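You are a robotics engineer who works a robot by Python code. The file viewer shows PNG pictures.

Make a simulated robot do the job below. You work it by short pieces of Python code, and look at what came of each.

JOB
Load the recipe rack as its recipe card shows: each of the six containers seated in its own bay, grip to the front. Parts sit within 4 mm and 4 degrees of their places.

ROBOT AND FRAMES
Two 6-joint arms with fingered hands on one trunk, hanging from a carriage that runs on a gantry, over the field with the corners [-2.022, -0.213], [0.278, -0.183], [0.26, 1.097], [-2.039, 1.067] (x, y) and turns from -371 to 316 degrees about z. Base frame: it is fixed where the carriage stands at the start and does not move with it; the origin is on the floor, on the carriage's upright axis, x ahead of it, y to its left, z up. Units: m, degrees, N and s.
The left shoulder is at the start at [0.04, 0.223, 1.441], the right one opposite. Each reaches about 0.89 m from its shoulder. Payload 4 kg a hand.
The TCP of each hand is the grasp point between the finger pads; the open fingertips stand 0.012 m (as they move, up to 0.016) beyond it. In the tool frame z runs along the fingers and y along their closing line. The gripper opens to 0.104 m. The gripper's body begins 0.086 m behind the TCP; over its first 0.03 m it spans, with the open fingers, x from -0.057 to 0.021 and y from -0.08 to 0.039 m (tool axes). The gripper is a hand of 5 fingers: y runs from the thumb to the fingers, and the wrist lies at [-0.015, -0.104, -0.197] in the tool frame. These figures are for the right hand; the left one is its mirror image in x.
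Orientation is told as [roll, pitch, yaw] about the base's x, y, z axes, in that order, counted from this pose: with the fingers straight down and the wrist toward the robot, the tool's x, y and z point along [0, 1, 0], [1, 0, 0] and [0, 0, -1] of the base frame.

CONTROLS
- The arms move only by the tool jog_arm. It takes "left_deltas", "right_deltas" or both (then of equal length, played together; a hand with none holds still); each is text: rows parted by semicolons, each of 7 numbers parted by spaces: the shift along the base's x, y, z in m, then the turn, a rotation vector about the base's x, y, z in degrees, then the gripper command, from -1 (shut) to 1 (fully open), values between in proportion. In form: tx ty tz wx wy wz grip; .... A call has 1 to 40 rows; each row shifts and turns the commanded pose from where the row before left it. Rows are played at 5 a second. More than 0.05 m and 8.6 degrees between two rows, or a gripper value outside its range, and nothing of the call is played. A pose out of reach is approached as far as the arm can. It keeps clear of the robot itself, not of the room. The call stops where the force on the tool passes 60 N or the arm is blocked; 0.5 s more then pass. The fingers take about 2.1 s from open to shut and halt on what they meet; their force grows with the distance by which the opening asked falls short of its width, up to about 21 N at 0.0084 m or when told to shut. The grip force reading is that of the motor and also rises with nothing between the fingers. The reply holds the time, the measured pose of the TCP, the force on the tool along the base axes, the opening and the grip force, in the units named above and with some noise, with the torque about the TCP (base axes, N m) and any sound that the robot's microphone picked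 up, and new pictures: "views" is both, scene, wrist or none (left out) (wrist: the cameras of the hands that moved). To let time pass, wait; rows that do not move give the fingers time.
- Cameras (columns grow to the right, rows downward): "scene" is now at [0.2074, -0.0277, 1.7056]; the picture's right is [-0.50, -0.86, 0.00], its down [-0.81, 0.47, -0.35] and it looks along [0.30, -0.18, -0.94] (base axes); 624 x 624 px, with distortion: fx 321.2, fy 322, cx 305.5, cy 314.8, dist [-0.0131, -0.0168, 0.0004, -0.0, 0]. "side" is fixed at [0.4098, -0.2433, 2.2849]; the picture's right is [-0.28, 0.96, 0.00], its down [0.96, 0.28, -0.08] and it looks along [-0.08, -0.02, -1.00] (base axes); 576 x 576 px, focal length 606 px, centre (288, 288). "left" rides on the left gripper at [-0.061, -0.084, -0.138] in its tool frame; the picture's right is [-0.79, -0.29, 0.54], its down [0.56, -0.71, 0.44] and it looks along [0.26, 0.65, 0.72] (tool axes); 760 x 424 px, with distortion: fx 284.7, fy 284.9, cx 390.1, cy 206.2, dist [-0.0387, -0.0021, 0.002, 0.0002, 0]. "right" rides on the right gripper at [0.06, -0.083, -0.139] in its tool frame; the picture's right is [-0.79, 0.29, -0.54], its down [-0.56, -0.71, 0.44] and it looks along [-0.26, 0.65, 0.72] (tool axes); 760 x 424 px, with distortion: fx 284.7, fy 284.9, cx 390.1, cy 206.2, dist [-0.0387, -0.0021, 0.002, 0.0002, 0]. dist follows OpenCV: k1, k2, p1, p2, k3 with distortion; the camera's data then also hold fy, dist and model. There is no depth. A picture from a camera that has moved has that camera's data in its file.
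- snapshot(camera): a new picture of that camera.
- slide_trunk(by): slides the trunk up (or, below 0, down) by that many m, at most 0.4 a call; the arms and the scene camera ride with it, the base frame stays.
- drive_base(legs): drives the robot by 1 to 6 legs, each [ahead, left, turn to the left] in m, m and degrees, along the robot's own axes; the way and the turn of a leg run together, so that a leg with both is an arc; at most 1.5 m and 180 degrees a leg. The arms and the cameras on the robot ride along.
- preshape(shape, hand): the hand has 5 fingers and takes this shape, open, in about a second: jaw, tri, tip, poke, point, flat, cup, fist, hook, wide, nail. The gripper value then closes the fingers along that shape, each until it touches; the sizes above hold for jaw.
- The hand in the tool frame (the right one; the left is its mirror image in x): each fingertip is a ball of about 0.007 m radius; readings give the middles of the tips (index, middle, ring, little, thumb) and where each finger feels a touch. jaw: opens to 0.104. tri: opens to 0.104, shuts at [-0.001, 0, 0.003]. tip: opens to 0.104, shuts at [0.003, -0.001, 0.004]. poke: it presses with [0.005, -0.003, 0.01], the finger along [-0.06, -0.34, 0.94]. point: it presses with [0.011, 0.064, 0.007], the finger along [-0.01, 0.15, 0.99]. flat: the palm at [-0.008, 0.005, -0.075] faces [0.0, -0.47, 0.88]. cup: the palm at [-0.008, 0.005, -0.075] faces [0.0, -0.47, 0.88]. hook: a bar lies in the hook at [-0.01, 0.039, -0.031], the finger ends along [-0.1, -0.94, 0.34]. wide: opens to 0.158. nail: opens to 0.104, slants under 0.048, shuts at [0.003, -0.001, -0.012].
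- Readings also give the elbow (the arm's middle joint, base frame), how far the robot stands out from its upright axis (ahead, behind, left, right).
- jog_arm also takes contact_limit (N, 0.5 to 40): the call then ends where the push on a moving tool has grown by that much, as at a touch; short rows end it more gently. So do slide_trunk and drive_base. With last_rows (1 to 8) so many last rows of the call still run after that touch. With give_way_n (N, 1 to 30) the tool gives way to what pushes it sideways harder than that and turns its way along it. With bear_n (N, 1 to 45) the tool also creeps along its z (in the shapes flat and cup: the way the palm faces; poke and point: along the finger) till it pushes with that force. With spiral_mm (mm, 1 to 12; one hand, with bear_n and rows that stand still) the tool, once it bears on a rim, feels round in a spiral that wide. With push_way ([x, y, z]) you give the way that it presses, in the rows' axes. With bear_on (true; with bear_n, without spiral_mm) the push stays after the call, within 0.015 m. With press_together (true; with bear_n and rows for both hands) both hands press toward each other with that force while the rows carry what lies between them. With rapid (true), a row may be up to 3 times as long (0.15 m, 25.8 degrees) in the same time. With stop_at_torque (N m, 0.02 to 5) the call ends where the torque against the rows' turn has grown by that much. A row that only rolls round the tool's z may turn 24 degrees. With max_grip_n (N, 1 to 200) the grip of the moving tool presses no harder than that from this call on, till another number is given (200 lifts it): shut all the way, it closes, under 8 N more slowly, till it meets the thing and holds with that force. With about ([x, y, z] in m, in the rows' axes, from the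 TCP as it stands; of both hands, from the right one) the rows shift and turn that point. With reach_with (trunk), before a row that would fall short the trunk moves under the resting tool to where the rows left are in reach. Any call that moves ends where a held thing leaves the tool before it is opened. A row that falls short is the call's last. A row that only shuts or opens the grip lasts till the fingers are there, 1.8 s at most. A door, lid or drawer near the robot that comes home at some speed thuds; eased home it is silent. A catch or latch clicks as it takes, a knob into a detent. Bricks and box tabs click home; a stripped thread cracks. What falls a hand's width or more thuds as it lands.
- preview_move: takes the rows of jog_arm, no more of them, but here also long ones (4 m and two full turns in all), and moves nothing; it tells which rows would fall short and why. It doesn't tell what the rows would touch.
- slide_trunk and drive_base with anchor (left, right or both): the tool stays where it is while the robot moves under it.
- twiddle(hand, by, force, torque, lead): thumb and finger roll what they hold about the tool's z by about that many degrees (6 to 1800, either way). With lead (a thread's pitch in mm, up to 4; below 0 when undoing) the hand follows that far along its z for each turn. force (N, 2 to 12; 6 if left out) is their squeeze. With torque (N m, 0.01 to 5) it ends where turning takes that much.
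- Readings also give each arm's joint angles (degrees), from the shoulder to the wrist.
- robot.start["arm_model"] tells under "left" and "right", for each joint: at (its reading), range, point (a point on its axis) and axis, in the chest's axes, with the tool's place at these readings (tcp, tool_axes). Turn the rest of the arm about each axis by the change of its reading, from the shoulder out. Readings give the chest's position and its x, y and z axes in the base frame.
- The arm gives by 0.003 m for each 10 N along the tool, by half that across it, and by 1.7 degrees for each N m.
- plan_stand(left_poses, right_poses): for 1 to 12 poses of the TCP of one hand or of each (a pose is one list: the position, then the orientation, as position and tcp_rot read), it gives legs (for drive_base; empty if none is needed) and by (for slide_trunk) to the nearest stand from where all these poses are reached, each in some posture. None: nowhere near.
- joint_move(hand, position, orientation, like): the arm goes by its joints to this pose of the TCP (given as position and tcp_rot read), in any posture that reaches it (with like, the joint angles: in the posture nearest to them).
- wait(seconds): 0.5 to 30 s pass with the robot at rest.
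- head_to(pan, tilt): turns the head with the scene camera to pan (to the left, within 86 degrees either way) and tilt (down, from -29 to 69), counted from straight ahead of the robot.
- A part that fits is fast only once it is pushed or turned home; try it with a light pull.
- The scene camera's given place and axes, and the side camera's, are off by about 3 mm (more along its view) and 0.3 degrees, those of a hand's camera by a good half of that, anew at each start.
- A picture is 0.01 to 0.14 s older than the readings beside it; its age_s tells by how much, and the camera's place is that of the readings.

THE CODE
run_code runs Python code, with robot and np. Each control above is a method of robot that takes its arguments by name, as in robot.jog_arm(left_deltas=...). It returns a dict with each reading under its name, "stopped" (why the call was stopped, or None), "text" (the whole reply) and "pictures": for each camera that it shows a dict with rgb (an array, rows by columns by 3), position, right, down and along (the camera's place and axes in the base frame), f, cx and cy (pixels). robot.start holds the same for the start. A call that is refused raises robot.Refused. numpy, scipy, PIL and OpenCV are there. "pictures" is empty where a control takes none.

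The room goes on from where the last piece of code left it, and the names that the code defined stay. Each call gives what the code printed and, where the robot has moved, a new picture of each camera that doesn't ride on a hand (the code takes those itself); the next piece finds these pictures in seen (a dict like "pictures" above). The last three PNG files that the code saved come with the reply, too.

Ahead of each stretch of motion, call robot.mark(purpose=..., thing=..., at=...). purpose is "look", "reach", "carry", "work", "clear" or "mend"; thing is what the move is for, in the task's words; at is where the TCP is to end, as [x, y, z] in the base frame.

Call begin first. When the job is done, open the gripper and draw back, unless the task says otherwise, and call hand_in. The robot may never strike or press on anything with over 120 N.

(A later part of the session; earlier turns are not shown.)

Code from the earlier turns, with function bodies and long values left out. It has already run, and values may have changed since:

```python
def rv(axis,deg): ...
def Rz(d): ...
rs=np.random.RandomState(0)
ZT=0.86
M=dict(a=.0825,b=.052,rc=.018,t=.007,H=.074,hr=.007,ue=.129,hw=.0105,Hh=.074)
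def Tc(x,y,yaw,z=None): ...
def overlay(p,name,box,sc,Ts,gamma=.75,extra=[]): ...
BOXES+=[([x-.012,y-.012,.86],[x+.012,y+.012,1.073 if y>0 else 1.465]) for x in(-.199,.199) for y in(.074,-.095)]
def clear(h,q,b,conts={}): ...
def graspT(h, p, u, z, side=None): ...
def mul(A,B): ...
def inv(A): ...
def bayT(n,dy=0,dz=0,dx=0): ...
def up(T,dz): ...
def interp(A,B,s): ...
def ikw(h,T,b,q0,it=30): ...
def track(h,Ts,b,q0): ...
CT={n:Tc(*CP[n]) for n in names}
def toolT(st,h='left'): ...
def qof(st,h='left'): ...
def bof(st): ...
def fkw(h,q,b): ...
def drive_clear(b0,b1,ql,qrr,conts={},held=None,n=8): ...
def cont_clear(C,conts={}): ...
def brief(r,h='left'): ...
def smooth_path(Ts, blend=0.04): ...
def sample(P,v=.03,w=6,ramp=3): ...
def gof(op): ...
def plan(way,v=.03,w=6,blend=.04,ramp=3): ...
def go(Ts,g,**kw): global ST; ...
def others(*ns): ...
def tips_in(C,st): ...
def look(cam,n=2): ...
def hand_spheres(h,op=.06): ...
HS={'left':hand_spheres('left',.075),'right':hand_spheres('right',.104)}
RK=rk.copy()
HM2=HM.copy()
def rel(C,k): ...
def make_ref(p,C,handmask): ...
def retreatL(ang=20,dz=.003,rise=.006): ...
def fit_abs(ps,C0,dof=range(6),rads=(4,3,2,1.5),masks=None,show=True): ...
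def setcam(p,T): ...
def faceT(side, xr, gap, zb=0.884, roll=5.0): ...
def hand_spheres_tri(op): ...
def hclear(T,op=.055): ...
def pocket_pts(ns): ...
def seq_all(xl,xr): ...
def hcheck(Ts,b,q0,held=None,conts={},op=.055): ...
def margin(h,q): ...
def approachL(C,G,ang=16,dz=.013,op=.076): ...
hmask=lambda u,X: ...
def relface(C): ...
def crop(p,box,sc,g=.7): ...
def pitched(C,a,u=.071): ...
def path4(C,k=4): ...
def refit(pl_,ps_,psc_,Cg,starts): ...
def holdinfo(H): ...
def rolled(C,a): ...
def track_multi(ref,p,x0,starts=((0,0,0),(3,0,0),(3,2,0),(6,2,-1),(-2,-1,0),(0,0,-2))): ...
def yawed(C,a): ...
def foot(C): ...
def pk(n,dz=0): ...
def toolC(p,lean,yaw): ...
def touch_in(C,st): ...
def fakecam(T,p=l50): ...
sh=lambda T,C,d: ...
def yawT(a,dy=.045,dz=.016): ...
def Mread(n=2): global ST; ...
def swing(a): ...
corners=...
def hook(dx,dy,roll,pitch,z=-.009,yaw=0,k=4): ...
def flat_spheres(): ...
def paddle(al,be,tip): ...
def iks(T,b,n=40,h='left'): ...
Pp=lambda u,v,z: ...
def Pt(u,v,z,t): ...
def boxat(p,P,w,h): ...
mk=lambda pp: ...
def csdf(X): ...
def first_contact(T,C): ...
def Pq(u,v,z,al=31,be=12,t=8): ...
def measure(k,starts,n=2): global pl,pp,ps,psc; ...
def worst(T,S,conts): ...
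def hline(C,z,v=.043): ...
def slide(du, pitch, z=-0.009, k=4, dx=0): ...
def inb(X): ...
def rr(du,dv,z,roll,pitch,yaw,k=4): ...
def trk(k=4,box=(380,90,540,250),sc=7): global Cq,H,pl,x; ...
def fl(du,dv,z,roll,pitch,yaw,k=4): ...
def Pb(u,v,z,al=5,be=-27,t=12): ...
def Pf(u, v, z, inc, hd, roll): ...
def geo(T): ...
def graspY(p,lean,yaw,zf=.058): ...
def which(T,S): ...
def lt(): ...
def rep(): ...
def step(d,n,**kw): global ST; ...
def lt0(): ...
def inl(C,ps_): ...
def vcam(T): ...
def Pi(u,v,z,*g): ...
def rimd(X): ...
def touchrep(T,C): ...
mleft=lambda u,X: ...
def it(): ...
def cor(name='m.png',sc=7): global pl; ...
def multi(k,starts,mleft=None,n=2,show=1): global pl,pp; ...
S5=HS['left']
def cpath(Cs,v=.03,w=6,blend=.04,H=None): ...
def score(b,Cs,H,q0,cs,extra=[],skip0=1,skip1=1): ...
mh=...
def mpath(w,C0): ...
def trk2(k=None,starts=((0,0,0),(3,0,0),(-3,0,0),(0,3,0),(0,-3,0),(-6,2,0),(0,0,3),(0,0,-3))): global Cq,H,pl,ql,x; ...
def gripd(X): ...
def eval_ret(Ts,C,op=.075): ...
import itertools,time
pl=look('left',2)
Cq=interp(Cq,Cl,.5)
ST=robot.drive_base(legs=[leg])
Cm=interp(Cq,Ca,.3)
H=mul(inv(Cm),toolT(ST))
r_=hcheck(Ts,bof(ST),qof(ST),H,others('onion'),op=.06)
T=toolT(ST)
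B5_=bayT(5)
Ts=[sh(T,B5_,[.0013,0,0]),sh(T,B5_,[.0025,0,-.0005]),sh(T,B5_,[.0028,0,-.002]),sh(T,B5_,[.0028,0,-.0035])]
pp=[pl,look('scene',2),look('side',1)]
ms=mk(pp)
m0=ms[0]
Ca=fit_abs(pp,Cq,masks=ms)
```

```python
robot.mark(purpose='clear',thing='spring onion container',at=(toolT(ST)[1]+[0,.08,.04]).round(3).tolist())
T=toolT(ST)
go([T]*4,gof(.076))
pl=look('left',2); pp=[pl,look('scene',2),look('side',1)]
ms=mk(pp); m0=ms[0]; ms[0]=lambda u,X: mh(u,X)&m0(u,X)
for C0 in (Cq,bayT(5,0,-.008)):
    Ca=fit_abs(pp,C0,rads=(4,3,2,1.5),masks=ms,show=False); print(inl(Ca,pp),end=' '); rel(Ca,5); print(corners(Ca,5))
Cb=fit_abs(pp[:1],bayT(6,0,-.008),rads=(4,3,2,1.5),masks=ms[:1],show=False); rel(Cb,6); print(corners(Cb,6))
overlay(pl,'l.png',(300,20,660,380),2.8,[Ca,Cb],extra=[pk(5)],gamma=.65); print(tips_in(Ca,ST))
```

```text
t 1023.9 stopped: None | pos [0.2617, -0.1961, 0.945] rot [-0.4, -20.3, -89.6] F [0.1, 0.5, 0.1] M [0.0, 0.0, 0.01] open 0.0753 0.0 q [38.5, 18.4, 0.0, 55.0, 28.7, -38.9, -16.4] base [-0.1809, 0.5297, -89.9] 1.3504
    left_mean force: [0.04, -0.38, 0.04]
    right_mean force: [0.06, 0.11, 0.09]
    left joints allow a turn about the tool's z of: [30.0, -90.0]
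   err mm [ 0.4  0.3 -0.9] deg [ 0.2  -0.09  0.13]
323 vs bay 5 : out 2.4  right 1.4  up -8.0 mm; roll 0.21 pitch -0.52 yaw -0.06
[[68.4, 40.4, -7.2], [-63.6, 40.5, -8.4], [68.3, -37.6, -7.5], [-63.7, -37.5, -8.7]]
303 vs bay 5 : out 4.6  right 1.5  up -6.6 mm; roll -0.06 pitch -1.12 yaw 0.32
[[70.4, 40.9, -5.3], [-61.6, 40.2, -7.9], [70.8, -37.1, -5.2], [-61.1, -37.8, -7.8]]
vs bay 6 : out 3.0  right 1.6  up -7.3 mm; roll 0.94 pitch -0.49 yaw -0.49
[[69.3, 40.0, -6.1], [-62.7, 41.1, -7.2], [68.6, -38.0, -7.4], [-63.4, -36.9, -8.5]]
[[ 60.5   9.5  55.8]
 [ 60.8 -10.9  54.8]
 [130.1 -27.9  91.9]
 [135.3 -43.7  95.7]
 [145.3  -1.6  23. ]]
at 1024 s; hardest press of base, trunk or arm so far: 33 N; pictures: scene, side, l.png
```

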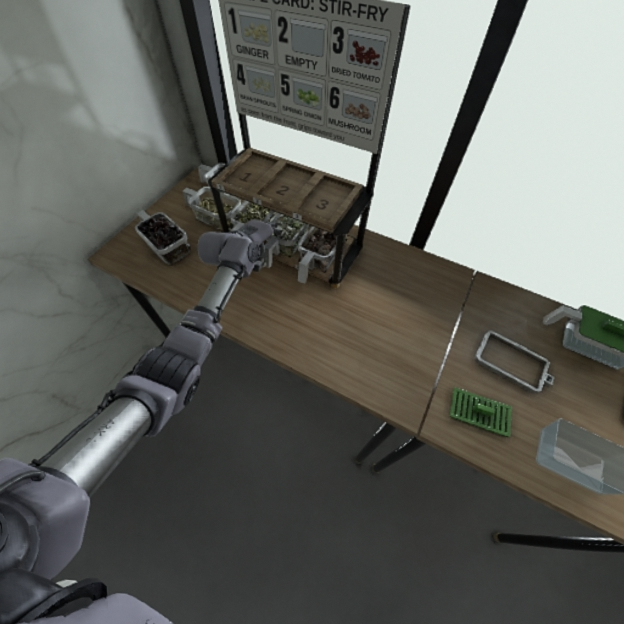

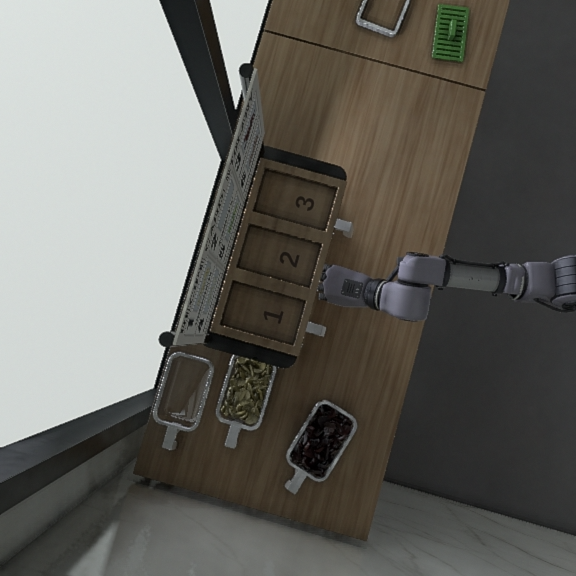

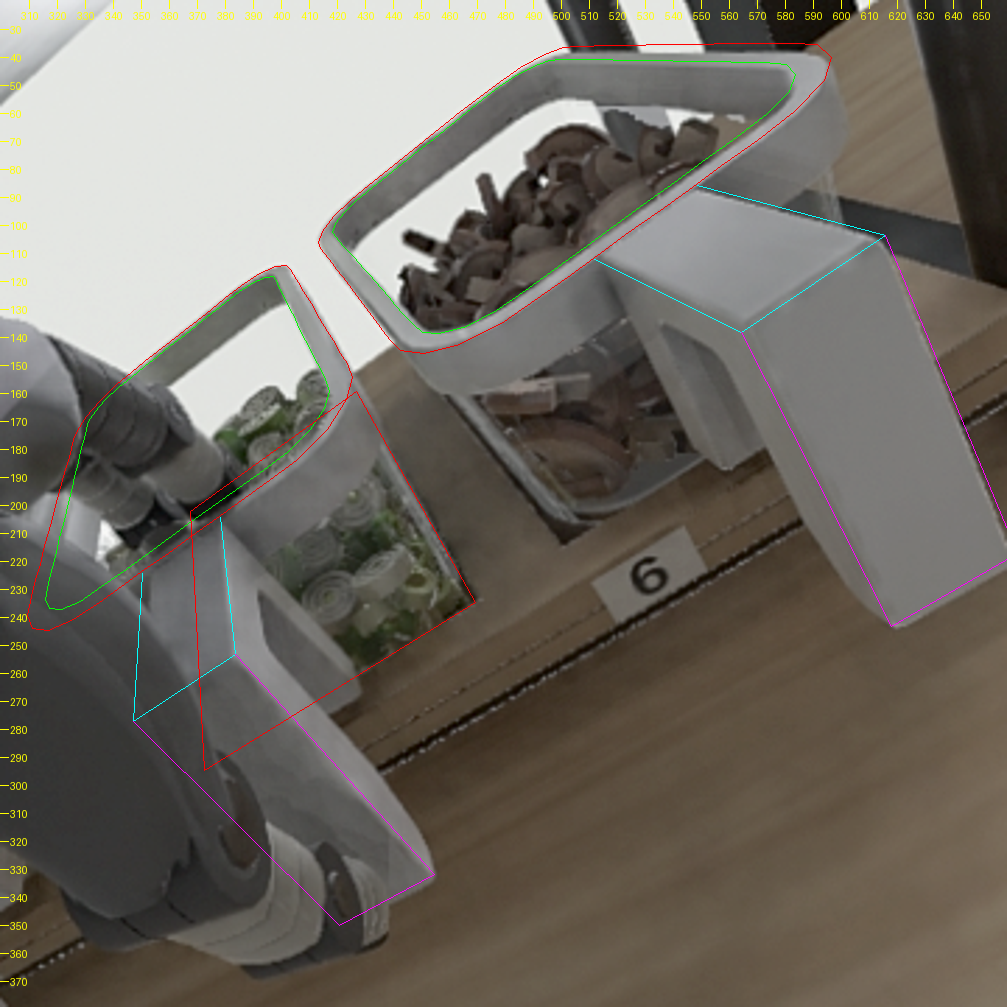

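```python
C5=fit_abs(pp,Cq,rads=(4,3,2,1.5),masks=ms,show=False); CT['onion']=bayT(5,0,-.009)
print(BOXES); print(M); print(S5.round(3) if isinstance(S5,np.ndarray) else S5)
```

```text
[([-0.212, -0.1, 0.86], [0.212, 0.09, 0.888]), ([-0.18, -0.089, 0.888], [0.18, 0.09, np.float64(0.907)]), ([-0.212, -0.1, 1.07], [0.212, 0.09, 1.079]), ([-0.18, -0.089, 1.079], [0.18, 0.09, np.float64(1.09721845486445)]), ([-0.2, -0.09, 1.193], [0.2, -0.08, 1.465]), ([-0.21100000000000002, 0.062, 0.86], [-0.187, 0.086, 1.073]), ([-0.21100000000000002, -0.107, 0.86], [-0.187, -0.083, 1.465]), ([0.187, 0.062, 0.86], [0.21100000000000002, 0.086, 1.073]), ([0.187, -0.107, 0.86], [0.21100000000000002, -0.083, 1.465])]
{'a': np.float64(0.08129230404551709), 'b': np.float64(0.0518028952053931), 'rc': np.float64(0.02429657956592148), 't': np.float64(0.006350449026467148), 'H': np.float64(0.07270876040378965), 'hr': np.float64(0.012911581065674105), 'ue': np.float64(0.12881284258655987), 'hw': np.float64(0.011270590662155017), 'Hh': np.float64(0.0723558009603814)}
[[-0.001 -0.046 -0.138  0.022]
 [-0.002 -0.034 -0.128  0.021]
 [-0.004 -0.022 -0.117  0.02 ]
 [-0.006 -0.01  -0.107  0.019]
 [-0.008  0.003 -0.096  0.018]
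 [-0.009  0.015 -0.086  0.017]
 [-0.011  0.027 -0.075  0.016]
 [-0.011  0.027 -0.075  0.011]
 [-0.011  0.034 -0.063  0.011]
 [-0.01   0.042 -0.05   0.011]
 [-0.01   0.049 -0.038  0.011]
 [-0.01   0.049 -0.038  0.011]
 [-0.01   0.044 -0.024  0.01 ]
 [-0.009  0.039 -0.01   0.009]
 [-0.009  0.034  0.004  0.008]
 [ 0.011 -0.046 -0.138  0.022]
 [ 0.01  -0.034 -0.128  0.021]
 [ 0.01  -0.022 -0.117  0.02 ]
 [ 0.009 -0.01  -0.107  0.019]
 [ 0.009  0.003 -0.096  0.018]
 [ 0.008  0.015 -0.086  0.017]
 [ 0.008  0.027 -0.075  0.016]
 [ 0.008  0.027 -0.075  0.011]
 [ 0.008  0.034 -0.063  0.011]
 [ 0.009  0.042 -0.05   0.011]
 [ 0.009  0.049 -0.038  0.011]
 [ 0.009  0.049 -0.038  0.011]
 [ 0.009  0.044 -0.024  0.01 ]
 [ 0.01   0.039 -0.01   0.009]
 [ 0.01   0.034  0.004  0.008]
 [ 0.022 -0.046 -0.138  0.022]
 [ 0.023 -0.034 -0.128  0.021]
 [ 0.024 -0.022 -0.117  0.02 ]
 [ 0.025 -0.01  -0.107  0.019]
 [ 0.025  0.003 -0.096  0.018]
 [ 0.026  0.015 -0.086  0.017]
 [ 0.027  0.027 -0.075  0.016]
 [ 0.027  0.027 -0.075  0.011]
 [ 0.033 -0.046 -0.138  0.022]
 [ 0.035 -0.035 -0.128  0.021]
 [ 0.037 -0.024 -0.117  0.02 ]
 [ 0.039 -0.013 -0.107  0.019]
 [ 0.041 -0.002 -0.096  0.018]
 [ 0.043  0.009 -0.086  0.017]
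 [ 0.045  0.02  -0.075  0.016]
 [ 0.045  0.02  -0.075  0.011]
 [-0.003 -0.03  -0.09   0.023]
 [-0.003 -0.039 -0.07   0.019]
 [-0.003 -0.047 -0.05   0.015]
 [-0.003 -0.047 -0.05   0.014]
 [-0.002 -0.043 -0.032  0.012]
 [-0.001 -0.039 -0.015  0.011]
 [-0.    -0.034  0.003  0.009]
 [ 0.015 -0.072 -0.153  0.036]
 [ 0.015 -0.105 -0.197  0.058]
 [-0.062 -0.088 -0.145  0.021]
 [-0.03  -0.085 -0.155  0.014]
 [ 0.028  0.02  -0.04   0.012]
 [ 0.046  0.012 -0.045  0.012]
 [ 0.026 -0.008 -0.053  0.01 ]
 [ 0.042 -0.01  -0.06   0.01 ]]
at 1024 s; hardest press of base, trunk or arm so far: 33 N; pictures: none, as the robot has not moved
```

```python
def graspW(lean,u=.0,z=.058,tilt=0.):
    R,t=graspT('left',lean,u,z); 
    if tilt: R=rv([1,0,0],-tilt)@R; t=np.array([u,0,z])-R@[0,0,.003]
    return R,t
GW=graspW(15)
print(GW[0].round(2))
Cgi,Cto,Cem=CT['ginger'],CT['tomato'],CT['empty']
HS['left']=hand_spheres('left',.125)
for nm,T in (('gi',mul(Cgi,GW)),('to',mul(Cto,GW)),('b1',mul(bayT(1,0,.012),GW)),('b3',mul(bayT(3,0,.012),GW))):
    print(nm,T[1].round(3),(T[1]+T[0]@[.015,-.1046,-.197]).round(3),worst(T,HS['left'],CT))
def stand_eval(b,KK,conts={}):
    ms_=[];cl={};Q=[]
    for K in KK:
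        best=None
        for q0 in ([20,20,70,0,-60,0],[10,30,80,40,-70,-50],[20,10,70,-40,-70,40],[30,20,70,0,-70,-90]):
            qs=track('left',K,b,np.array(q0,float))
            if qs is not None:
                m=min(margin('left',q) for q in qs)
                if best is None or m>best[0]: best=(m,qs)
                if m>10: break
        if best is None: return None
        ms_.append(best[0]); Q.append(best[1])
        for q in best[1]:
            for k,v in clear('left',q,b,conts).items(): cl[k]=min(cl.get(k,9),v)
    return ms_,cl,Q
def gscan(KK,sxs,sys_,hds,zs,top=8,xmax=.268):
    out=[]
    for sx,sy,hd,z in itertools.product(sxs,sys_,hds,zs):
        b=np.r_[np.array([sx,sy])-Rz(hd)[:2,:2]@[.04,.223],hd,z]
        if b[0]>xmax: continue
        d=[np.linalg.norm(T[1]+T[0]@[.015,-.1046,-.197]-[sx,sy,z]) for K in KK for T in K]
        if max(d)>.655 or min(d)<.27: continue
        r=stand_eval(b,KK)
        if r is None: continue
        out.append((min(min(r[0]),min(r[1]['wall'],r[1]['window'])*400),b,r))
    out.sort(key=lambda o:-o[0])
    for s_,b,r in out[:top]: print(round(s_),b.round(3),np.round(r[0]),{k:round(v,3) for k,v in r[1].items() if v<.12},[q[-1].round().tolist() for q in r[2]])
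    return out
Kg=[up(mul(Cgi,GW),.08),mul(Cgi,GW)]; K1=[mul(bayT(1,.06,.02),GW),mul(bayT(1,0,-.009),GW)]
t0=time.time(); o=gscan([Kg,K1],(.25,.32,.39,.46),(0,.07,.14,.21),(-110,-95,-80,-65),(1.4,1.47,1.55,1.62)); print(time.time()-t0)
```

```text
[[ 0.97  0.   -0.26]
 [ 0.   -1.    0.  ]
 [-0.26  0.   -0.97]]
gi [ 0.553 -0.296  0.921] [ 0.618 -0.191  1.107] {'rack': 0.034, 'table': 0.045, 'ginger': 0.005, 'empty': 0.002}
to [ 0.611 -0.105  0.921] [ 0.702 -0.022  1.107] {'wall': 0.048, 'table': 0.045, 'tomato': 0.005, 'ginger': 0.05}
b1 [ 0.381 -0.301  1.17 ] [ 0.276 -0.237  1.357] {'rack': 0.037}
b3 [ 0.147 -0.305  1.17 ] [ 0.042 -0.241  1.357] {'rack': 0.038}
14 [   0.194    0.254 -110.       1.62 ] [20. 14.] {'rack': 0.034, 'table': 0.045} [[5.0, 30.0, 46.0, 73.0, -25.0, -28.0], [10.0, -4.0, 87.0, -44.0, -97.0, 111.0]]
13 [   0.124    0.184 -110.       1.62 ] [15. 13.] {'rack': 0.034, 'table': 0.045} [[-7.0, 38.0, 50.0, 97.0, -24.0, -43.0], [-5.0, 3.0, 104.0, -37.0, -99.0, 110.0]]
11 [  0.031   0.129 -95.      1.55 ] [27. 11.] {'rack': 0.034, 'table': 0.045} [[-3.0, 41.0, 59.0, 84.0, -37.0, -36.0], [-1.0, 1.0, 114.0, -38.0, -100.0, 90.0]]
8 [   0.264    0.324 -110.       1.55 ] [26.  8.] {'rack': 0.034, 'wall': 0.104, 'table': 0.045} [[7.0, 26.0, 61.0, 41.0, -33.0, 3.0], [27.0, -9.0, 75.0, -48.0, -102.0, 109.0]]
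8 [  0.101   0.199 -95.      1.55 ] [31.  8.] {'rack': 0.034, 'table': 0.045} [[6.0, 32.0, 60.0, 64.0, -39.0, -24.0], [11.0, -11.0, 99.0, -49.0, -96.0, 90.0]]
7 [   0.124    0.114 -110.       1.62 ] [ 7. 14.] {'rack': 0.034, 'table': 0.045} [[-22.0, 39.0, 64.0, 100.0, -17.0, -40.0], [-16.0, -2.0, 114.0, -42.0, -97.0, 109.0]]
7 [   0.194    0.184 -110.       1.62 ] [16.  7.] {'rack': 0.034, 'wall': 0.111, 'table': 0.045} [[-12.0, 30.0, 64.0, 63.0, -20.0, -12.0], [-1.0, -9.0, 100.0, -49.0, -97.0, 109.0]]
7 [  0.101   0.199 -95.      1.47 ] [35.  7.] {'rack': 0.034, 'table': 0.045} [[-3.0, 39.0, 81.0, 58.0, -44.0, -4.0], [18.0, -12.0, 106.0, -52.0, -106.0, 80.0]]
13.27242660522461
at 1024 s; hardest press of base, trunk or arm so far: 33 N; pictures: none, as the robot has not moved
```

```python
t0=time.time()
for lean in (15,22):
    GW=graspW(lean); print('lean',lean)
    Kg=[up(mul(Cgi,GW),.08),mul(Cgi,GW)]; K1=[mul(bayT(1,.06,.02),GW),mul(bayT(1,0,-.009),GW)]
    Kt=[up(mul(Cto,GW),.08),mul(Cto,GW)]; K3=[mul(bayT(3,.06,.02),GW),mul(bayT(3,0,-.009),GW)]
    print('ginger+1'); o=gscan([Kg,K1],(.18,.23,.28,.33),(0,.05,.1,.15),(-120,-110,-100,-90),(1.5,1.56,1.62),top=4)
    print('tomato+3'); o=gscan([Kt,K3],(.12,.18,.24),(0.05,.12,.19,.26),(-130,-115,-100),(1.45,1.55,1.62),top=3)
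    print('tomato'); o=gscan([Kt],(.18,.25,.32),(0.05,.12,.19,.26),(-110,-100,-90),(1.5,1.56),top=3)
    print('3'); o=gscan([K3],(-.2,-.1,0,.1),(0.05,.12,.19,.26),(-110,-100,-90),(1.5,1.56),top=3)
print(time.time()-t0)
```

```text
lean 15
ginger+1
16 [   0.067    0.078 -100.       1.62 ] [16. 16.] {'rack': 0.034, 'table': 0.045} [[-10.0, 39.0, 53.0, 103.0, -29.0, -54.0], [-17.0, -3.0, 115.0, -42.0, -91.0, 102.0]]
15 [  0.007   0.09  -90.      1.56 ] [31. 15.] {'rack': 0.034, 'table': 0.045} [[2.0, 40.0, 53.0, 86.0, -42.0, -46.0], [-4.0, -1.0, 116.0, -38.0, -95.0, 86.0]]
13 [   0.117    0.228 -100.       1.56 ] [29. 13.] {'rack': 0.034, 'table': 0.045} [[6.0, 33.0, 56.0, 67.0, -36.0, -24.0], [12.0, -6.0, 96.0, -45.0, -98.0, 96.0]]
13 [   0.134    0.164 -110.       1.62 ] [13. 15.] {'rack': 0.034, 'table': 0.045} [[-13.0, 37.0, 58.0, 91.0, -21.0, -36.0], [-7.0, -0.0, 107.0, -40.0, -98.0, 109.0]]
tomato+3
tomato
19 [   0.124    0.304 -110.       1.56 ] [21.] {'rack': 0.11, 'wall': 0.048, 'table': 0.045} [[-20.0, 43.0, 36.0, -41.0, 44.0, 86.0]]
19 [  0.097   0.23  -90.      1.56 ] [30.] {'rack': 0.11, 'wall': 0.048, 'table': 0.045} [[-6.0, 42.0, 61.0, 93.0, -48.0, -58.0]]
19 [  0.097   0.16  -90.      1.56 ] [20.] {'rack': 0.11, 'wall': 0.048, 'table': 0.045} [[-20.0, 47.0, 70.0, 104.0, -41.0, -61.0]]
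3
29 [  -0.396    0.374 -110.       1.56 ] [29.] {'rack': 0.036} [[21.0, 42.0, 60.0, 0.0, -77.0, 102.0]]
29 [ -0.423   0.3   -90.      1.56 ] [29.] {'rack': 0.036} [[35.0, 21.0, 56.0, -18.0, -74.0, 89.0]]
28 [  -0.413    0.338 -100.       1.56 ] [28.] {'rack': 0.036} [[30.0, 31.0, 58.0, -10.0, -76.0, 94.0]]
lean 22
ginger+1
17 [   0.067    0.178 -100.       1.56 ] [28. 17.] {'rack': 0.033, 'wall': 0.112, 'table': 0.042} [[5.0, 41.0, 45.0, 96.0, -42.0, -46.0], [-1.0, 1.0, 110.0, -40.0, -94.0, 100.0]]
15 [   0.134    0.164 -110.       1.62 ] [15. 15.] {'rack': 0.033, 'wall': 0.112, 'table': 0.042} [[-7.0, 39.0, 44.0, 115.0, -31.0, -57.0], [-11.0, -1.0, 108.0, -43.0, -91.0, 115.0]]
13 [   0.067    0.128 -100.       1.56 ] [21. 13.] {'rack': 0.033, 'wall': 0.112, 'table': 0.042} [[-9.0, 44.0, 58.0, 102.0, -36.0, -42.0], [-9.0, -2.0, 119.0, -42.0, -94.0, 99.0]]
13 [   0.157    0.146 -120.       1.62 ] [13. 18.] {'rack': 0.033, 'wall': 0.112, 'table': 0.042} [[-22.0, 32.0, 35.0, -21.0, 33.0, 83.0], [-21.0, 3.0, 116.0, -39.0, -97.0, 125.0]]
tomato+3
tomato
10 [   0.037    0.198 -100.       1.5  ] [14.] {'rack': 0.11, 'wall': 0.026, 'table': 0.042} [[-19.0, 50.0, 29.0, -43.0, 64.0, 86.0]]
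10 [  0.027   0.09  -90.      1.5  ] [13.] {'rack': 0.11, 'wall': 0.026, 'table': 0.042} [[-23.0, 50.0, 37.0, -47.0, 65.0, 84.0]]
10 [   0.124    0.234 -110.       1.56 ] [13.] {'rack': 0.11, 'wall': 0.026, 'table': 0.042} [[-28.0, 41.0, 36.0, -33.0, 52.0, 82.0]]
3
34 [ -0.423   0.3   -90.      1.56 ] [34.] {'rack': 0.033} [[30.0, 22.0, 62.0, -17.0, -70.0, 94.0]]
33 [  -0.413    0.338 -100.       1.56 ] [33.] {'rack': 0.033} [[24.0, 33.0, 64.0, -8.0, -72.0, 100.0]]
31 [ -0.423   0.16  -90.      1.56 ] [31.] {'rack': 0.033} [[-0.0, 36.0, 98.0, -4.0, -80.0, 104.0]]
20.47027325630188
at 1024 s; hardest press of base, trunk or arm so far: 33 N; pictures: none, as the robot has not moved
```

```python
GW=graspW(18,0.0,.058); HS['left']=hand_spheres('left',.104)
def ginger_path(C0,H):
    Cs=[C0,Tc(C0[1][0]+.022,C0[1][1]+.004,0,ZT+.09),Tc(.59,-.25,15,1.03),Tc(.53,-.20,60,1.125),bayT(1,.06,.022),bayT(1,0,.010)]
    return Cs
Cs=ginger_path(Cgi,GW); Tg=cpath(Cs,.04,8,.05,GW)
for T in Tg: print((mul(T,inv(GW))[1]).round(3),{k:v for k,v in cont_clear(mul(T,inv(GW)),others('ginger')).items() if v<.05},worst(T,HS['left'],others('ginger')))
Kt=[up(mul(Cto,GW),.08),mul(Cto,GW)]
t0=time.time(); o=gscan([[mul(Cgi,GW)]+Tg[::2]+[mul(bayT(1,0,-.009),GW)],Kt],(.22,.25,.28,.31),(.04,.08,.12,.16),(-105,-100,-95,-90),(1.53,1.57,1.61),top=8); print(time.time()-t0)
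```

```text
[ 0.555 -0.296  0.872] {'rack': 0.006, 'table': 0.012, 'sprouts': 0.04, 'empty': 0.029} {'rack': 0.046, 'empty': 0.013}
[ 0.561 -0.295  0.897] {'rack': 0.015, 'table': 0.037, 'sprouts': 0.046, 'empty': 0.038} {'empty': 0.02}
[ 0.57  -0.291  0.934] {'rack': 0.021, 'empty': 0.044} {}
[ 0.578 -0.281  0.969] {'rack': 0.024} {}
[ 0.584 -0.264  1.003] {'rack': 0.023} {}
[ 0.584 -0.249  1.032] {'rack': 0.025} {}
[ 0.576 -0.238  1.052] {'rack': 0.025} {}
[ 0.566 -0.23   1.068] {'rack': 0.014} {}
[ 0.556 -0.222  1.084] {'rack': 0.008} {}
[ 0.546 -0.213  1.1  ] {'rack': 0.021} {}
[ 0.532 -0.207  1.114] {'rack': 0.026} {}
[ 0.509 -0.208  1.122] {'rack': 0.025} {}
[ 0.476 -0.215  1.123] {'rack': 0.026} {}
[ 0.439 -0.226  1.121] {'rack': 0.024} {}
[ 0.403 -0.236  1.12 ] {'rack': 0.023} {}
[ 0.381 -0.265  1.115] {'rack': 0.017} {}
[ 0.381 -0.29   1.11 ] {'rack': 0.012} {}
[ 0.381 -0.302  1.107] {'rack': 0.01} {'rack': 0.046}
7 [  0.087   0.2   -90.      1.53 ] [ 7. 19.] {'rack': 0.035, 'wall': 0.038, 'table': 0.044} [[13.0, -15.0, 98.0, -52.0, -92.0, 87.0], [-14.0, 49.0, 68.0, 103.0, -48.0, -56.0]]
6 [  0.087   0.16  -90.      1.57 ] [ 6. 24.] {'rack': 0.035, 'wall': 0.038, 'table': 0.044} [[4.0, -16.0, 102.0, -53.0, -87.0, 90.0], [-13.0, 45.0, 59.0, 107.0, -49.0, -68.0]]
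5.036231279373169
at 1024 s; hardest press of base, trunk or arm so far: 33 N; pictures: none, as the robot has not moved
```

```python
for b in ([.067,.178,-100,1.56],[.03,.13,-95,1.56]):
    b=np.array(b); q=np.array([5,41,45,96,-42,-46.])
    for T in [mul(Cgi,GW)]+Tg+[mul(bayT(1,0,-.009),GW)]:
        q,e=ikw('left',T,b,q); print(q.round(),round(e,4),round(margin('left',q)))
    print()
```

```text
[  1.  40.  53.  88. -37. -38.] 0.0 30
[ -2.  42.  57.  87. -37. -34.] 0.0 29
[ -6.  45.  64.  86. -36. -27.] 0.0 29
[-13.  51.  74.  87. -33. -18.] 0.0 26
[-24.  59.  84.  84. -25.  -3.] 0.0 20
[-41.  70.  93.  62.  -9.  35.] 0.0 7
[-51.  73.  84. -26.   3. 132.] 0.0295 3
[-54.  78.  87. -43.  -8. 160.] 0.0361 6
[-56.  75.  97. -26. -17. 145.] 0.0592 10
[-57.  72. 108. -23. -25. 145.] 0.1071 9
[-56.  73. 119. -18. -43. 145.] 0.1184 10
[-50.  61. 133.   7. -58. 118.] 0.166 11
[-41.  53. 135.   4. -77. 118.] 0.0854 9
[-44.  63. 136.   1. -86. 135.] 0.0 8
[ -20.   23.  132.  -18. -100.  100.] 0.0 12
[ -10.    6.  126.  -34. -102.   92.] 0.0 13
[  -3.   -0.  119.  -41. -102.   93.] 0.0 13
[   1.    1.  114.  -40. -101.   94.] 0.0 14
[   2.    1.  111.  -39. -101.   95.] 0.0 14
[  1.   1. 109. -39. -98.  97.] 0.0 17

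[  3.  41.  49.  92. -41. -46.] 0.0 33
[  0.  42.  54.  91. -41. -42.] 0.0 33
[ -4.  46.  62.  91. -40. -36.] 0.0 32
[-12.  52.  71.  92. -37. -27.] 0.0 30
[-22.  60.  81.  94. -29. -15.] 0.0 23
[-40.  73.  92.  90. -11.   7.] 0.0 8
[-53.  74.  88.   8.   2.  96.] 0.0232 1
[-56.  76.  90. -11.  -5. 121.] 0.0559 4
[-54.  75.  94. -34. -12. 147.] 0.0602 10
[-57.  73. 102. -28. -19. 147.] 0.0922 9
[-57.  70. 113. -26. -27. 147.] 0.1483 9
[-62.  80. 127. -11. -47. 147.] 0.1438 4
[-61.  80. 134.  -2. -60. 147.] 0.128 5
[-55.  76. 137.   2. -78. 147.] 0.0354 7
[-63. 100. 140.   9. -84. 172.] 0.0288 -15
[-66. 124. 142.  25. -83. 172.] 0.1639 -39
[-65. 141. 139.  37. -73. 172.] 0.2282 -56
[-65. 145. 135.  40. -68. 172.] 0.2278 -60
[-65. 147. 133.  42. -65. 172.] 0.2253 -62
[-66. 147. 130.  41. -64. 172.] 0.2203 -62
at 1024 s; hardest press of base, trunk or arm so far: 33 N; pictures: none, as the robot has not moved
```

```python
def shiftb(b,d): return np.r_[b[0]+d[0],b[1]+d[1],b[2],b[3]]
def best_q(T,b):
    best=None
    for q0 in ([10,25,60,40,-35,-5],[5,40,55,90,-40,-45],[20,10,70,-20,-40,40]):
        q,e=ikw('left',T,b,np.array(q0,float))
        if e<1e-3 and q[4]<0 and (best is None or margin('left',q)>margin('left',best)): best=q
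    return best
def eval_plan(C0,H,name,k,P,first,out=.085,full=False,cs=None):
    b=np.array(P[:4]); cs=others(name) if cs is None else cs
    Cm=Tc(P[4],P[5],P[6],P[7]); Ce=Tc(P[8],P[9],RK[2]+90,RK[6]+.028)
    Cs=[C0,first,Cm,Ce]; Ts=cpath(Cs,.05,11,.05,H); T0=mul(C0,H)
    q0=best_q(T0,b)
    if q0 is None: return -100
    qs=track('left',[T0]+Ts,b,q0)
    if qs is None: return -90
    b2=shiftb(b,bayT(k,out)[1]-Ce[1])
    q2=track('left',[mul(bayT(k,out,.028),H),mul(bayT(k,0,.01),H),mul(bayT(k,0,-.009),H)],b2,qs[-1])
    if q2 is None: return -80
    m=min(margin('left',q) for q in np.r_[qs,q2]); res={}
    for T,q in list(zip(Ts,qs[1:]))[2:]:
        for kk,v in clear('left',q,b,cs).items(): res[kk]=min(res.get(kk,9),v)
        for kk,v in cont_clear(mul(T,inv(H)),cs).items():
            if kk!='table': res['c:'+kk]=min(res.get('c:'+kk,9),v)
    res['wall0']=clear('left',qs[0],b,{})['wall']
    c=min(res.values()); L=np.abs(np.diff(qs,axis=0)).max(1).sum()
    s=min(m,27)+min(c,.025)*1000-L*.02-np.linalg.norm(b2[:2]-b[:2])*6-max(0,b[0]-.26)*1000
    if full: return s,m,res,qs,q2,b,b2,Cs
    return s
def optimise(f,P0,sg,n=250):
    P=np.array(P0,float); s=f(P); sg=np.array(sg,float)
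    for i in range(n):
        Q=P+rs.randn(len(P))*sg*(rs.rand(len(P))<.4)*(1 if i<n*.6 else .4); t=f(Q)
        if t>s: P,s=Q,t
    return P,s
firstG=Tc(Cgi[1][0]+.025,Cgi[1][1]+.004,0,ZT+.09)
t0=time.time(); HS['left']=hand_spheres('left',.104)
PG,s=optimise(lambda P:eval_plan(Cgi,GW,'ginger',1,P,firstG),[.2,.24,-92,1.55,.6,-.24,30,1.03,.62,-.17],[.03,.03,4,.02,.015,.02,8,.02,.02,.02],250)
o=eval_plan(Cgi,GW,'ginger',1,PG,firstG,full=True); print(PG.round(3),o[0],o[1],{k:round(v,3) for k,v in o[2].items() if v<.08},o[6].round(3)); print(o[3].round()); print(o[4].round()); print(time.time()-t0)
```

```text
[  0.149   0.201 -82.015   1.557   0.604  -0.234  15.361   0.998   0.644  -0.314] 47.82011440153932 27.13023296807016 {'rack': 0.074, 'empty': 0.066, 'c:rack': 0.026, 'c:wall': 0.075, 'c:sprouts': 0.072, 'c:tomato': 0.059, 'c:empty': 0.051} [ -0.114   0.297 -82.015   1.557]
[[ 23.  15.  48.  51. -45. -32.]
 [ 21.  16.  53.  50. -48. -29.]
 [ 18.  18.  62.  48. -52. -23.]
 [ 14.  21.  74.  46. -56. -14.]
 [  5.  26.  88.  42. -56.   2.]
 [ -0.  28.  96.  34. -55.  19.]
 [  0.  26.  99.  23. -57.  32.]
 [  2.  23. 100.  13. -62.  43.]
 [  5.  19. 100.   4. -67.  53.]
 [  9.  16.  98.  -5. -72.  61.]
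 [ 13.  12.  96. -13. -78.  68.]
 [ 18.  10.  92. -21. -83.  75.]
 [ 21.   8.  89. -25. -86.  80.]
 [ 23.   7.  87. -27. -88.  83.]]
[[ 23.   7.  87. -27. -88.  83.]
 [ 37.   4.  61. -31. -77.  88.]
 [ 37.   4.  58. -32. -74.  90.]]
33.15579533576965
at 1024 s; hardest press of base, trunk or arm so far: 33 N; pictures: none, as the robot has not moved
```

```python
t0=time.time()
firstT=Tc(Cto[1][0],Cto[1][1],-15.4,ZT+.05)
csT={k:v for k,v in CT.items() if k not in('tomato','ginger')}; csT['ginger']=bayT(1,0,-.009)
PT,s=optimise(lambda P:eval_plan(Cto,GW,'tomato',3,P,firstT,cs=csT,out=.12),[.2,.36,-82,1.557,.6,-.09,10,1.0,.64,-.15],[.03,.03,4,0,.015,.02,8,.02,.02,.02],160)
o=eval_plan(Cto,GW,'tomato',3,PT,firstT,full=True,cs=csT,out=.12); print(PT.round(3),o[0],o[1],{k:round(v,3) for k,v in o[2].items() if v<.08},o[6].round(3)); print(o[3][::2].round()); print(o[4].round()); print(time.time()-t0)
```

```text
[  0.188   0.36  -84.044   1.557   0.559  -0.06   20.98    1.026   0.667  -0.172] 45.47704260996233 26.47473031728785 {'wall': 0.069, 'c:wall': 0.077, 'wall0': 0.038} [ -0.334   0.346 -84.044   1.557]
[[ 25.  22.  42.  64. -56. -53.]
 [ 15.  24.  64.  60. -60. -37.]
 [ -3.  24.  98.  39. -56.   6.]
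 [ -7.  19. 111.  15. -63.  35.]
 [  1.  14. 108.  -2. -71.  53.]
 [ 11.  10. 100. -17. -80.  69.]
 [ 22.   8.  89. -26. -87.  82.]]
[[ 24.   7.  86. -28. -89.  84.]
 [ 46.   4.  45. -34. -72.  94.]
 [ 46.   4.  41. -34. -69.  96.]]
27.56307888031006
at 1024 s; hardest press of base, trunk or arm so far: 33 N; pictures: none, as the robot has not moved
```

```python
t0=time.time()
GE=graspT('left',0,.103,.066); HS['left']=hand_spheres('left',.03)
csE={k:v for k,v in CT.items() if k not in('tomato','ginger','empty')}; csE['ginger']=bayT(1,0,-.009); csE['tomato']=bayT(3,0,-.009)
firstE=Tc(Cem[1][0]+.005,Cem[1][1]+.01,1.1,ZT+.05)
PE,s=optimise(lambda P:eval_plan(Cem,GE,'empty',2,P,firstE,cs=csE,out=.2),[.22,.06,-82,1.557,.61,-.36,15,1.0,.64,-.36],[.03,.03,4,0,.015,.02,8,.02,.02,.02],160)
o=eval_plan(Cem,GE,'empty',2,PE,firstE,full=True,cs=csE,out=.2); print(PE.round(3),o if np.isscalar(o) else (o[0],o[1],{k:round(v,3) for k,v in o[2].items() if v<.08},o[6].round(3))); print(o[3][::2].round()); print(o[4].round()); print(time.time()-t0)
```

```text
[  0.252   0.12  -79.776   1.557   0.612  -0.395   0.256   0.963   0.635  -0.386] (np.float64(30.133645724879656), np.float64(10.447139677145827), {'rack': 0.036, 'wall': 0.029, 'window': 0.075, 'ginger': 0.059, 'c:rack': 0.035, 'c:wall': 0.068, 'c:window': 0.032, 'wall0': 0.044}, array([ -0.122,   0.401, -79.776,   1.557]))
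[[  38.    8.   27.   28.  -31.  -32.]
 [  27.   10.   53.   22.  -45.  -22.]
 [  16.   12.   80.   14.  -59.   -4.]
 [  12.    6.   91.   -6.  -68.   20.]
 [  11.   -1.   98.  -24.  -79.   38.]
 [  13.   -7.  100.  -39.  -92.   52.]
 [  16.  -12.  101.  -49. -102.   62.]]
[[  16.  -12.  101.  -51. -105.   64.]
 [  49.  -10.   42.  -43.  -90.   88.]
 [  49.  -10.   38.  -43.  -87.   90.]]
25.325950860977173
at 1024 s; hardest press of base, trunk or arm so far: 33 N; pictures: none, as the robot has not moved
```

```python
S1=np.array([.149,.201,-82,1.557]); b0=bof(ST)
Tgi=mul(Cgi,GW); Tap=(Tgi[0],np.array([.575,-.15,1.17]))
qa=track('left',[Tgi,up(Tgi,.1),Tap],S1,np.array([23,15,48,51,-45,-32.])); print(qa.round(),[round(margin('left',q)) for q in qa])
Tn=fkw('left',qa[-1],b0); print(Tn[1])
A,B=retreatL(10,.021,.006); A=sh(A,C5,[-.002,0,0]); 
Cc=sh(up(B,.008),C5,[.08,0,0])
P=smooth_path([toolT(ST),A,B,Cc,Tn],[0,.008,.02,.05,0])
print(eval_ret(P[3:110:3],C5))
Ts=sample(P,.03,6,6)
r_=hcheck(Ts,b0,qof(ST),None,others('onion'),op=.08); print(eval_ret(Ts[:8],C5))
HS['left']=hand_spheres('left',.158)
b0h=b0.copy(); b0h[3]=1.557
print(clear('left',qa[-1],b0,CT))
print(drive_clear(b0h,S1,qa[-1],qof(ST,'right'),CT))
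```

```text
[[ 23.  15.  48.  51. -45. -32.]
 [ 14.  18.  77.  43. -59. -12.]
 [-25.  66. 123.  57. -40.  29.]] [33, 41, 19]
[0.1962 0.1237 0.9634]
(array([0.0039, 0.0033, 0.0217, 0.0354, 0.0012]), np.float64(0.020920236869685613))
rows 19 margin 19 maxstep 7.6 end [-25.  66. 123.  57. -40.  29.] {'rack': 0.023, 'table': 0.059, 'sprouts': 0.031, 'mush': 0.045}
(array([0.0038, 0.0033, 0.0213, 0.035 , 0.0015]), np.float64(0.022831863806104816))
{'rack': 0.24367960920710663, 'wall': 0.35808618481074156, 'window': 0.5534765720191948, 'table': 0.08644199105200906, 'sprouts': 0.2269602730892774, 'onion': 0.18992739613000537, 'mush': 0.1997537193510834, 'tomato': 0.3035179471480233, 'ginger': 0.3547859308169116, 'empty': 0.486647487071164}
([0.35141668297953815, 0.3026951649752592, 7.900000000000006], {'l:rack': 0.076, 'l:wall': 0.04, 'l:window': 0.286, 'l:table': 0.293, 'l:sprouts': 0.19, 'l:onion': 0.215, 'l:mush': 0.256, 'l:tomato': 0.224, 'l:ginger': 0.22, 'l:empty': 0.26, 'r:rack': 0.286, 'r:wall': 0.811, 'r:window': 0.156, 'r:table': 0.64, 'r:sprouts': 0.727, 'r:onion': 0.669, 'r:mush': 0.627, 'r:tomato': 0.829, 'r:ginger': 0.844, 'r:empty': 0.931, 'xmax': np.float64(0.149)})
at 1024 s; hardest press of base, trunk or arm so far: 33 N; pictures: none, as the robot has not moved
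```

```python
for p in itertools.product((.5,.54,.58),(-.1,-.14,-.18),(1.12,1.15,1.18)):
    Tap=(Tgi[0],np.array(p)); qa=track('left',[Tgi,up(Tgi,.1),Tap],S1,np.array([23,15,48,51,-45,-32.]))
    if qa is None: continue
    q=qa[-1]; leg,res=drive_clear(b0h,S1,q,qof(ST,'right'),CT); c0=clear('left',q,b0,CT)
    print(p,q.round(),round(margin('left',q)),res['l:rack'],res['l:wall'],round(c0['table'],3))
```

```text
(0.5, -0.1, 1.12) [-30.  43. 130.  40. -51.  23.] 14 0.042 0.128 0.045
(0.5, -0.1, 1.15) [-33.  52. 134.  39. -48.  32.] 10 0.067 0.091 0.072
(0.5, -0.1, 1.18) [-40.  68. 137.  32. -37.  51.] 7 0.089 0.038 0.101
(0.5, -0.14, 1.12) [-19.  35. 125.  41. -61.  17.] 19 0.02 0.162 0.036
(0.5, -0.14, 1.15) [-20.  40. 130.  42. -61.  22.] 14 0.043 0.136 0.066
(0.5, -0.14, 1.18) [-20.  47. 133.  44. -60.  29.] 11 0.071 0.106 0.096
(0.5, -0.18, 1.12) [-10.  28. 120.  40. -67.  12.] 24 0.01 0.175 0.036
(0.5, -0.18, 1.15) [-10.  31. 124.  41. -70.  16.] 20 0.037 0.173 0.066
(0.5, -0.18, 1.18) [ -9.  35. 128.  43. -72.  21.] 16 0.067 0.152 0.096
(0.54, -0.1, 1.12) [-34.  56. 126.  45. -38.  28.] 18 0.062 0.074 0.043
(0.54, -0.1, 1.15) [-44.  73. 128.  34. -26.  50.] 12 0.078 0.027 0.07
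(0.54, -0.14, 1.12) [-21.  46. 122.  48. -52.  18.] 22 0.036 0.112 0.036
(0.54, -0.14, 1.15) [-23.  53. 126.  49. -50.  25.] 18 0.058 0.083 0.066
(0.54, -0.14, 1.18) [-27.  64. 129.  49. -44.  35.] 15 0.083 0.048 0.096
(0.54, -0.18, 1.12) [-11.  37. 116.  48. -61.  12.] 28 0.011 0.135 0.036
(0.54, -0.18, 1.15) [-11.  42. 120.  49. -62.  17.] 24 0.039 0.124 0.066
(0.54, -0.18, 1.18) [-11.  47. 124.  51. -62.  22.] 20 0.069 0.101 0.096
(0.58, -0.1, 1.12) [-40.  69. 121.  50. -25.  32.] 16 0.075 0.036 0.04
(0.58, -0.14, 1.12) [-23.  55. 117.  57. -44.  17.] 27 0.052 0.076 0.036
(0.58, -0.14, 1.15) [-27.  64. 121.  57. -38.  26.] 21 0.068 0.045 0.066
(0.58, -0.18, 1.12) [-11.  45. 112.  55. -56.  11.] 32 0.027 0.095 0.036
(0.58, -0.18, 1.15) [-12.  50. 116.  57. -55.  16.] 28 0.05 0.088 0.066
(0.58, -0.18, 1.18) [-13.  57. 119.  59. -53.  21.] 25 0.077 0.065 0.096
at 1024 s; hardest press of base, trunk or arm so far: 33 N; pictures: none, as the robot has not moved
```

```python
Tap=(Tgi[0],np.array([.54,-.16,1.155])); qa=track('left',[Tgi,up(Tgi,.1),Tap],S1,np.array([23,15,48,51,-45,-32.]))
Tn=fkw('left',qa[-1],b0); print(Tn[1],qa[-1].round())
A,B=retreatL(10,.022,.006); A=sh(A,C5,[-.001,0,0]); Cc=sh(up(B,.008),C5,[.08,0,0])
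P=smooth_path([toolT(ST),A,B,Cc,Tn],[0,.008,.02,.05,0])
Ts=sample(P,.03,6,6)
r_=hcheck(Ts,b0,qof(ST),None,others('onion'),op=.08); ev=eval_ret(Ts[:8],C5); print(ev)
if r_ is not None and ev[0].min()>.001 and min(r_[1].values())>.015:
    go(Ts,gof(.076))
    ps=look('side',2); psc=look('scene',3); pl=look('left',2); pp=[pl,psc,ps]
    ms=mk(pp); m0=ms[0]; ms[0]=lambda u,X: mh(u,X)&m0(u,X)
    for k in (4,5,6):
        C=fit_abs(pp,bayT(k,0,-.009),rads=(3,2,1.5),masks=ms,show=False); print(inl(C,pp),end=' '); rel(C,k)
    overlay(pl,'l.png',(0,0,760,424),1.6,[bayT(k,0,-.009) for k in (4,5,6)],gamma=.7)
```

```text
[0.1602 0.1186 0.9484] [-17.  48. 124.  50. -56.  22.]
rows 19 margin 20 maxstep 7.6 end [-17.  48. 124.  50. -56.  22.] {'rack': 0.022, 'table': 0.059, 'sprouts': 0.031, 'mush': 0.045}
(array([0.0035, 0.003 , 0.0214, 0.0352, 0.002 ]), np.float64(0.022594298448158186))
t 1028.1 stopped: None | pos [0.1618, 0.1184, 0.946] rot [-18.0, -0.3, -97.7] F [0.1, 0.8, -0.3] M [-0.01, 0.0, 0.01] open 0.0752 0.1 q [-17.1, 48.3, 0.0, 123.4, 50.3, -55.4, 21.5] base [-0.1809, 0.5297, -89.9] 1.3504
    left joints allow a turn about the tool's z of: [100.0, -80.0]
   err mm [ 1.6 -0.2 -2.4] deg [-0.3   0.04 -0.01]
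423 vs bay 4 : out 0.3  right -0.4  up -10.5 mm; roll -0.23 pitch -0.96 yaw 0.09
496 vs bay 5 : out 0.1  right 0.9  up -11.3 mm; roll 0.44 pitch -0.41 yaw -0.20
473 vs bay 6 : out 0.1  right 0.2  up -11.1 mm; roll -0.21 pitch -0.60 yaw -0.00
at 1028 s; hardest press of base, trunk or arm so far: 33 N; pictures: scene, side, l.png
```

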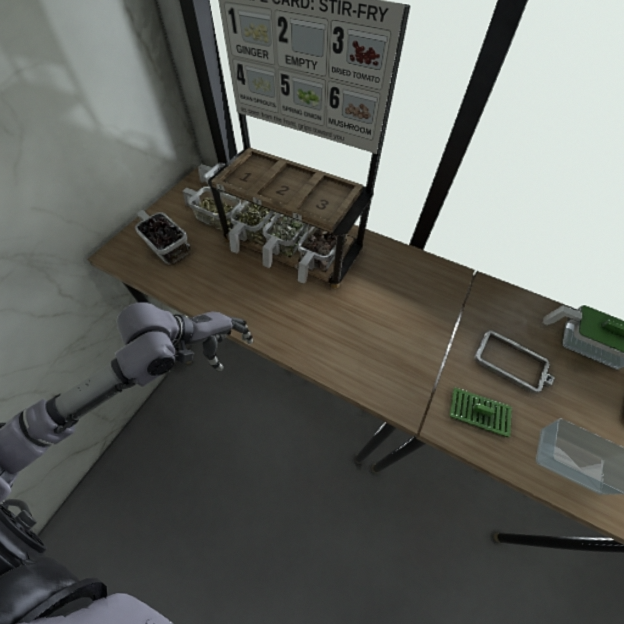

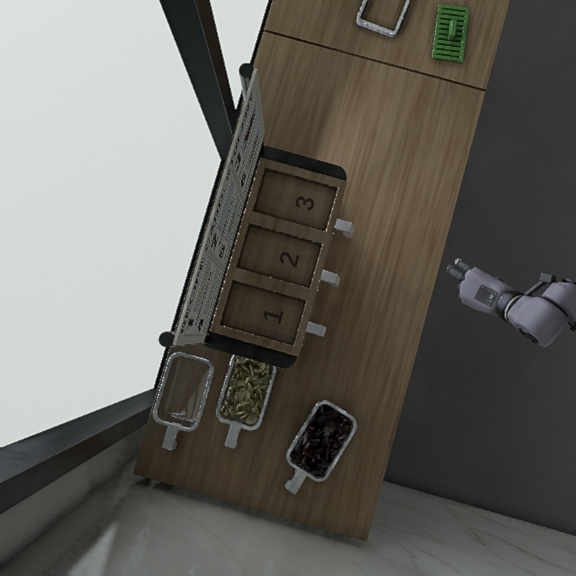

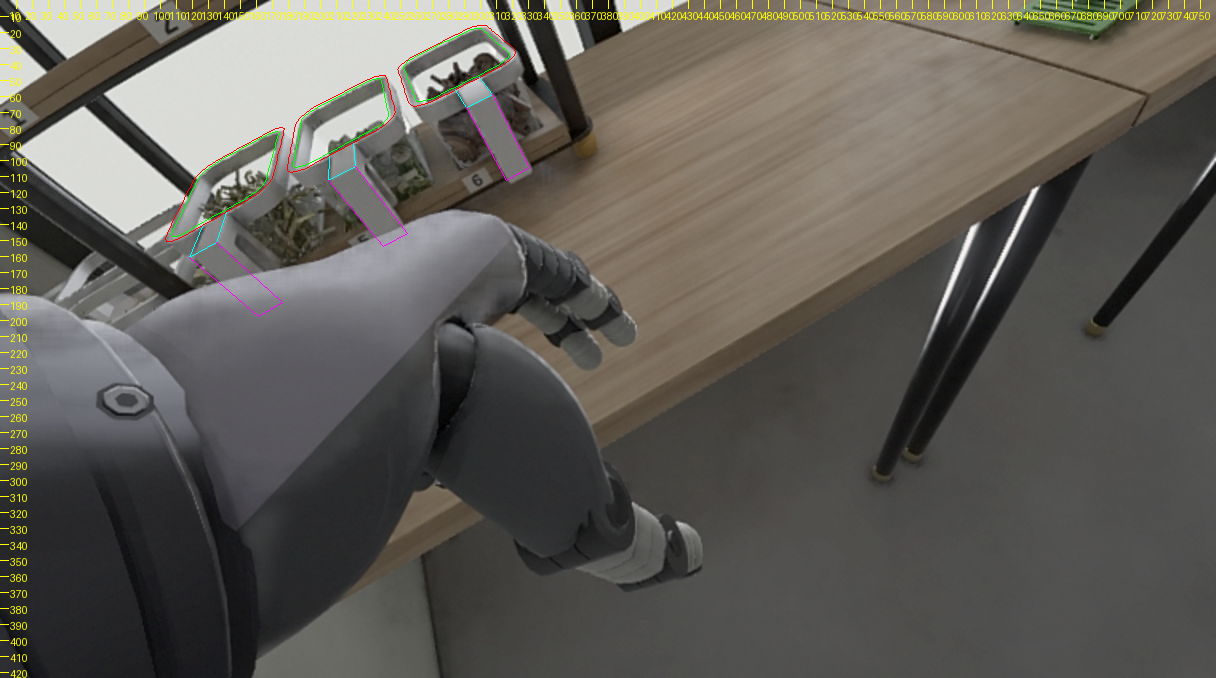

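```python
robot.mark(purpose='reach',thing='ginger container',at=Tgi[1].round(3).tolist())
ST=robot.slide_trunk(by=round(1.557-bof(ST)[3],3)); brief(ST)
ST=robot.preshape(shape='wide',hand='left'); brief(ST); print(ST['left_fingertips'])
HS['left']=hand_spheres('left',.158)
leg,res=drive_clear(bof(ST),S1,qof(ST),qof(ST,'right'),CT); print(leg,{k:v for k,v in res.items() if v<.2})
if min(v for k,v in res.items() if k!='xmax')>.035:
    ST=robot.drive_base(legs=[leg]); brief(ST)
    pl=look('left',2); overlay(pl,'l.png',(0,0,760,424),1.6,[Cgi,Cem,Cto],gamma=.7)
```

```text
t 1031.2 stopped: None | pos [0.1609, 0.1171, 1.1541] rot [-18.1, -0.1, -97.7] F [-0.1, 0.4, -0.3] M [0.02, 0.0, 0.0] open 0.0752 0.0 q [-17.0, 48.5, 0.0, 123.5, 50.4, -55.4, 21.7] base [-0.1809, 0.5297, -89.9] 1.5555
t 1032.1 stopped: None | pos [0.1609, 0.1171, 1.1543] rot [-18.1, -0.1, -97.8] F [0.2, 0.2, 0.2] M [-0.03, -0.04, -0.01] open 0.1466 0.0 q [-17.0, 48.5, 0.0, 123.5, 50.4, -55.4, 21.7] base [-0.1809, 0.5297, -89.9] 1.5556
[[-0.0139, 0.0838, -0.0159], [0.0099, 0.0822, -0.0132], [0.033, 0.08, -0.016], [0.0579, 0.0699, -0.0288], [0.0006, -0.084, -0.0125]]
[0.3515951367684485, 0.3023815403660222, 7.900000000000006] {'l:rack': 0.05, 'l:wall': 0.097, 'l:sprouts': 0.169, 'l:onion': 0.19, 'r:window': 0.156, 'xmax': np.float64(0.149)}
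t 1034.9 stopped: None | pos [0.5353, -0.1551, 1.1538] rot [-18.1, -0.3, -90.0] F [-1.2, -0.3, -0.3] M [-0.01, -0.01, -0.02] open 0.1571 0.0 q [-17.1, 48.5, 0.0, 123.6, 50.4, -55.4, 21.7] base [0.143, 0.2067, -82.1] 1.5556
at 1035 s; hardest press of base, trunk or arm so far: 33 N; pictures: scene, side, l.png
```

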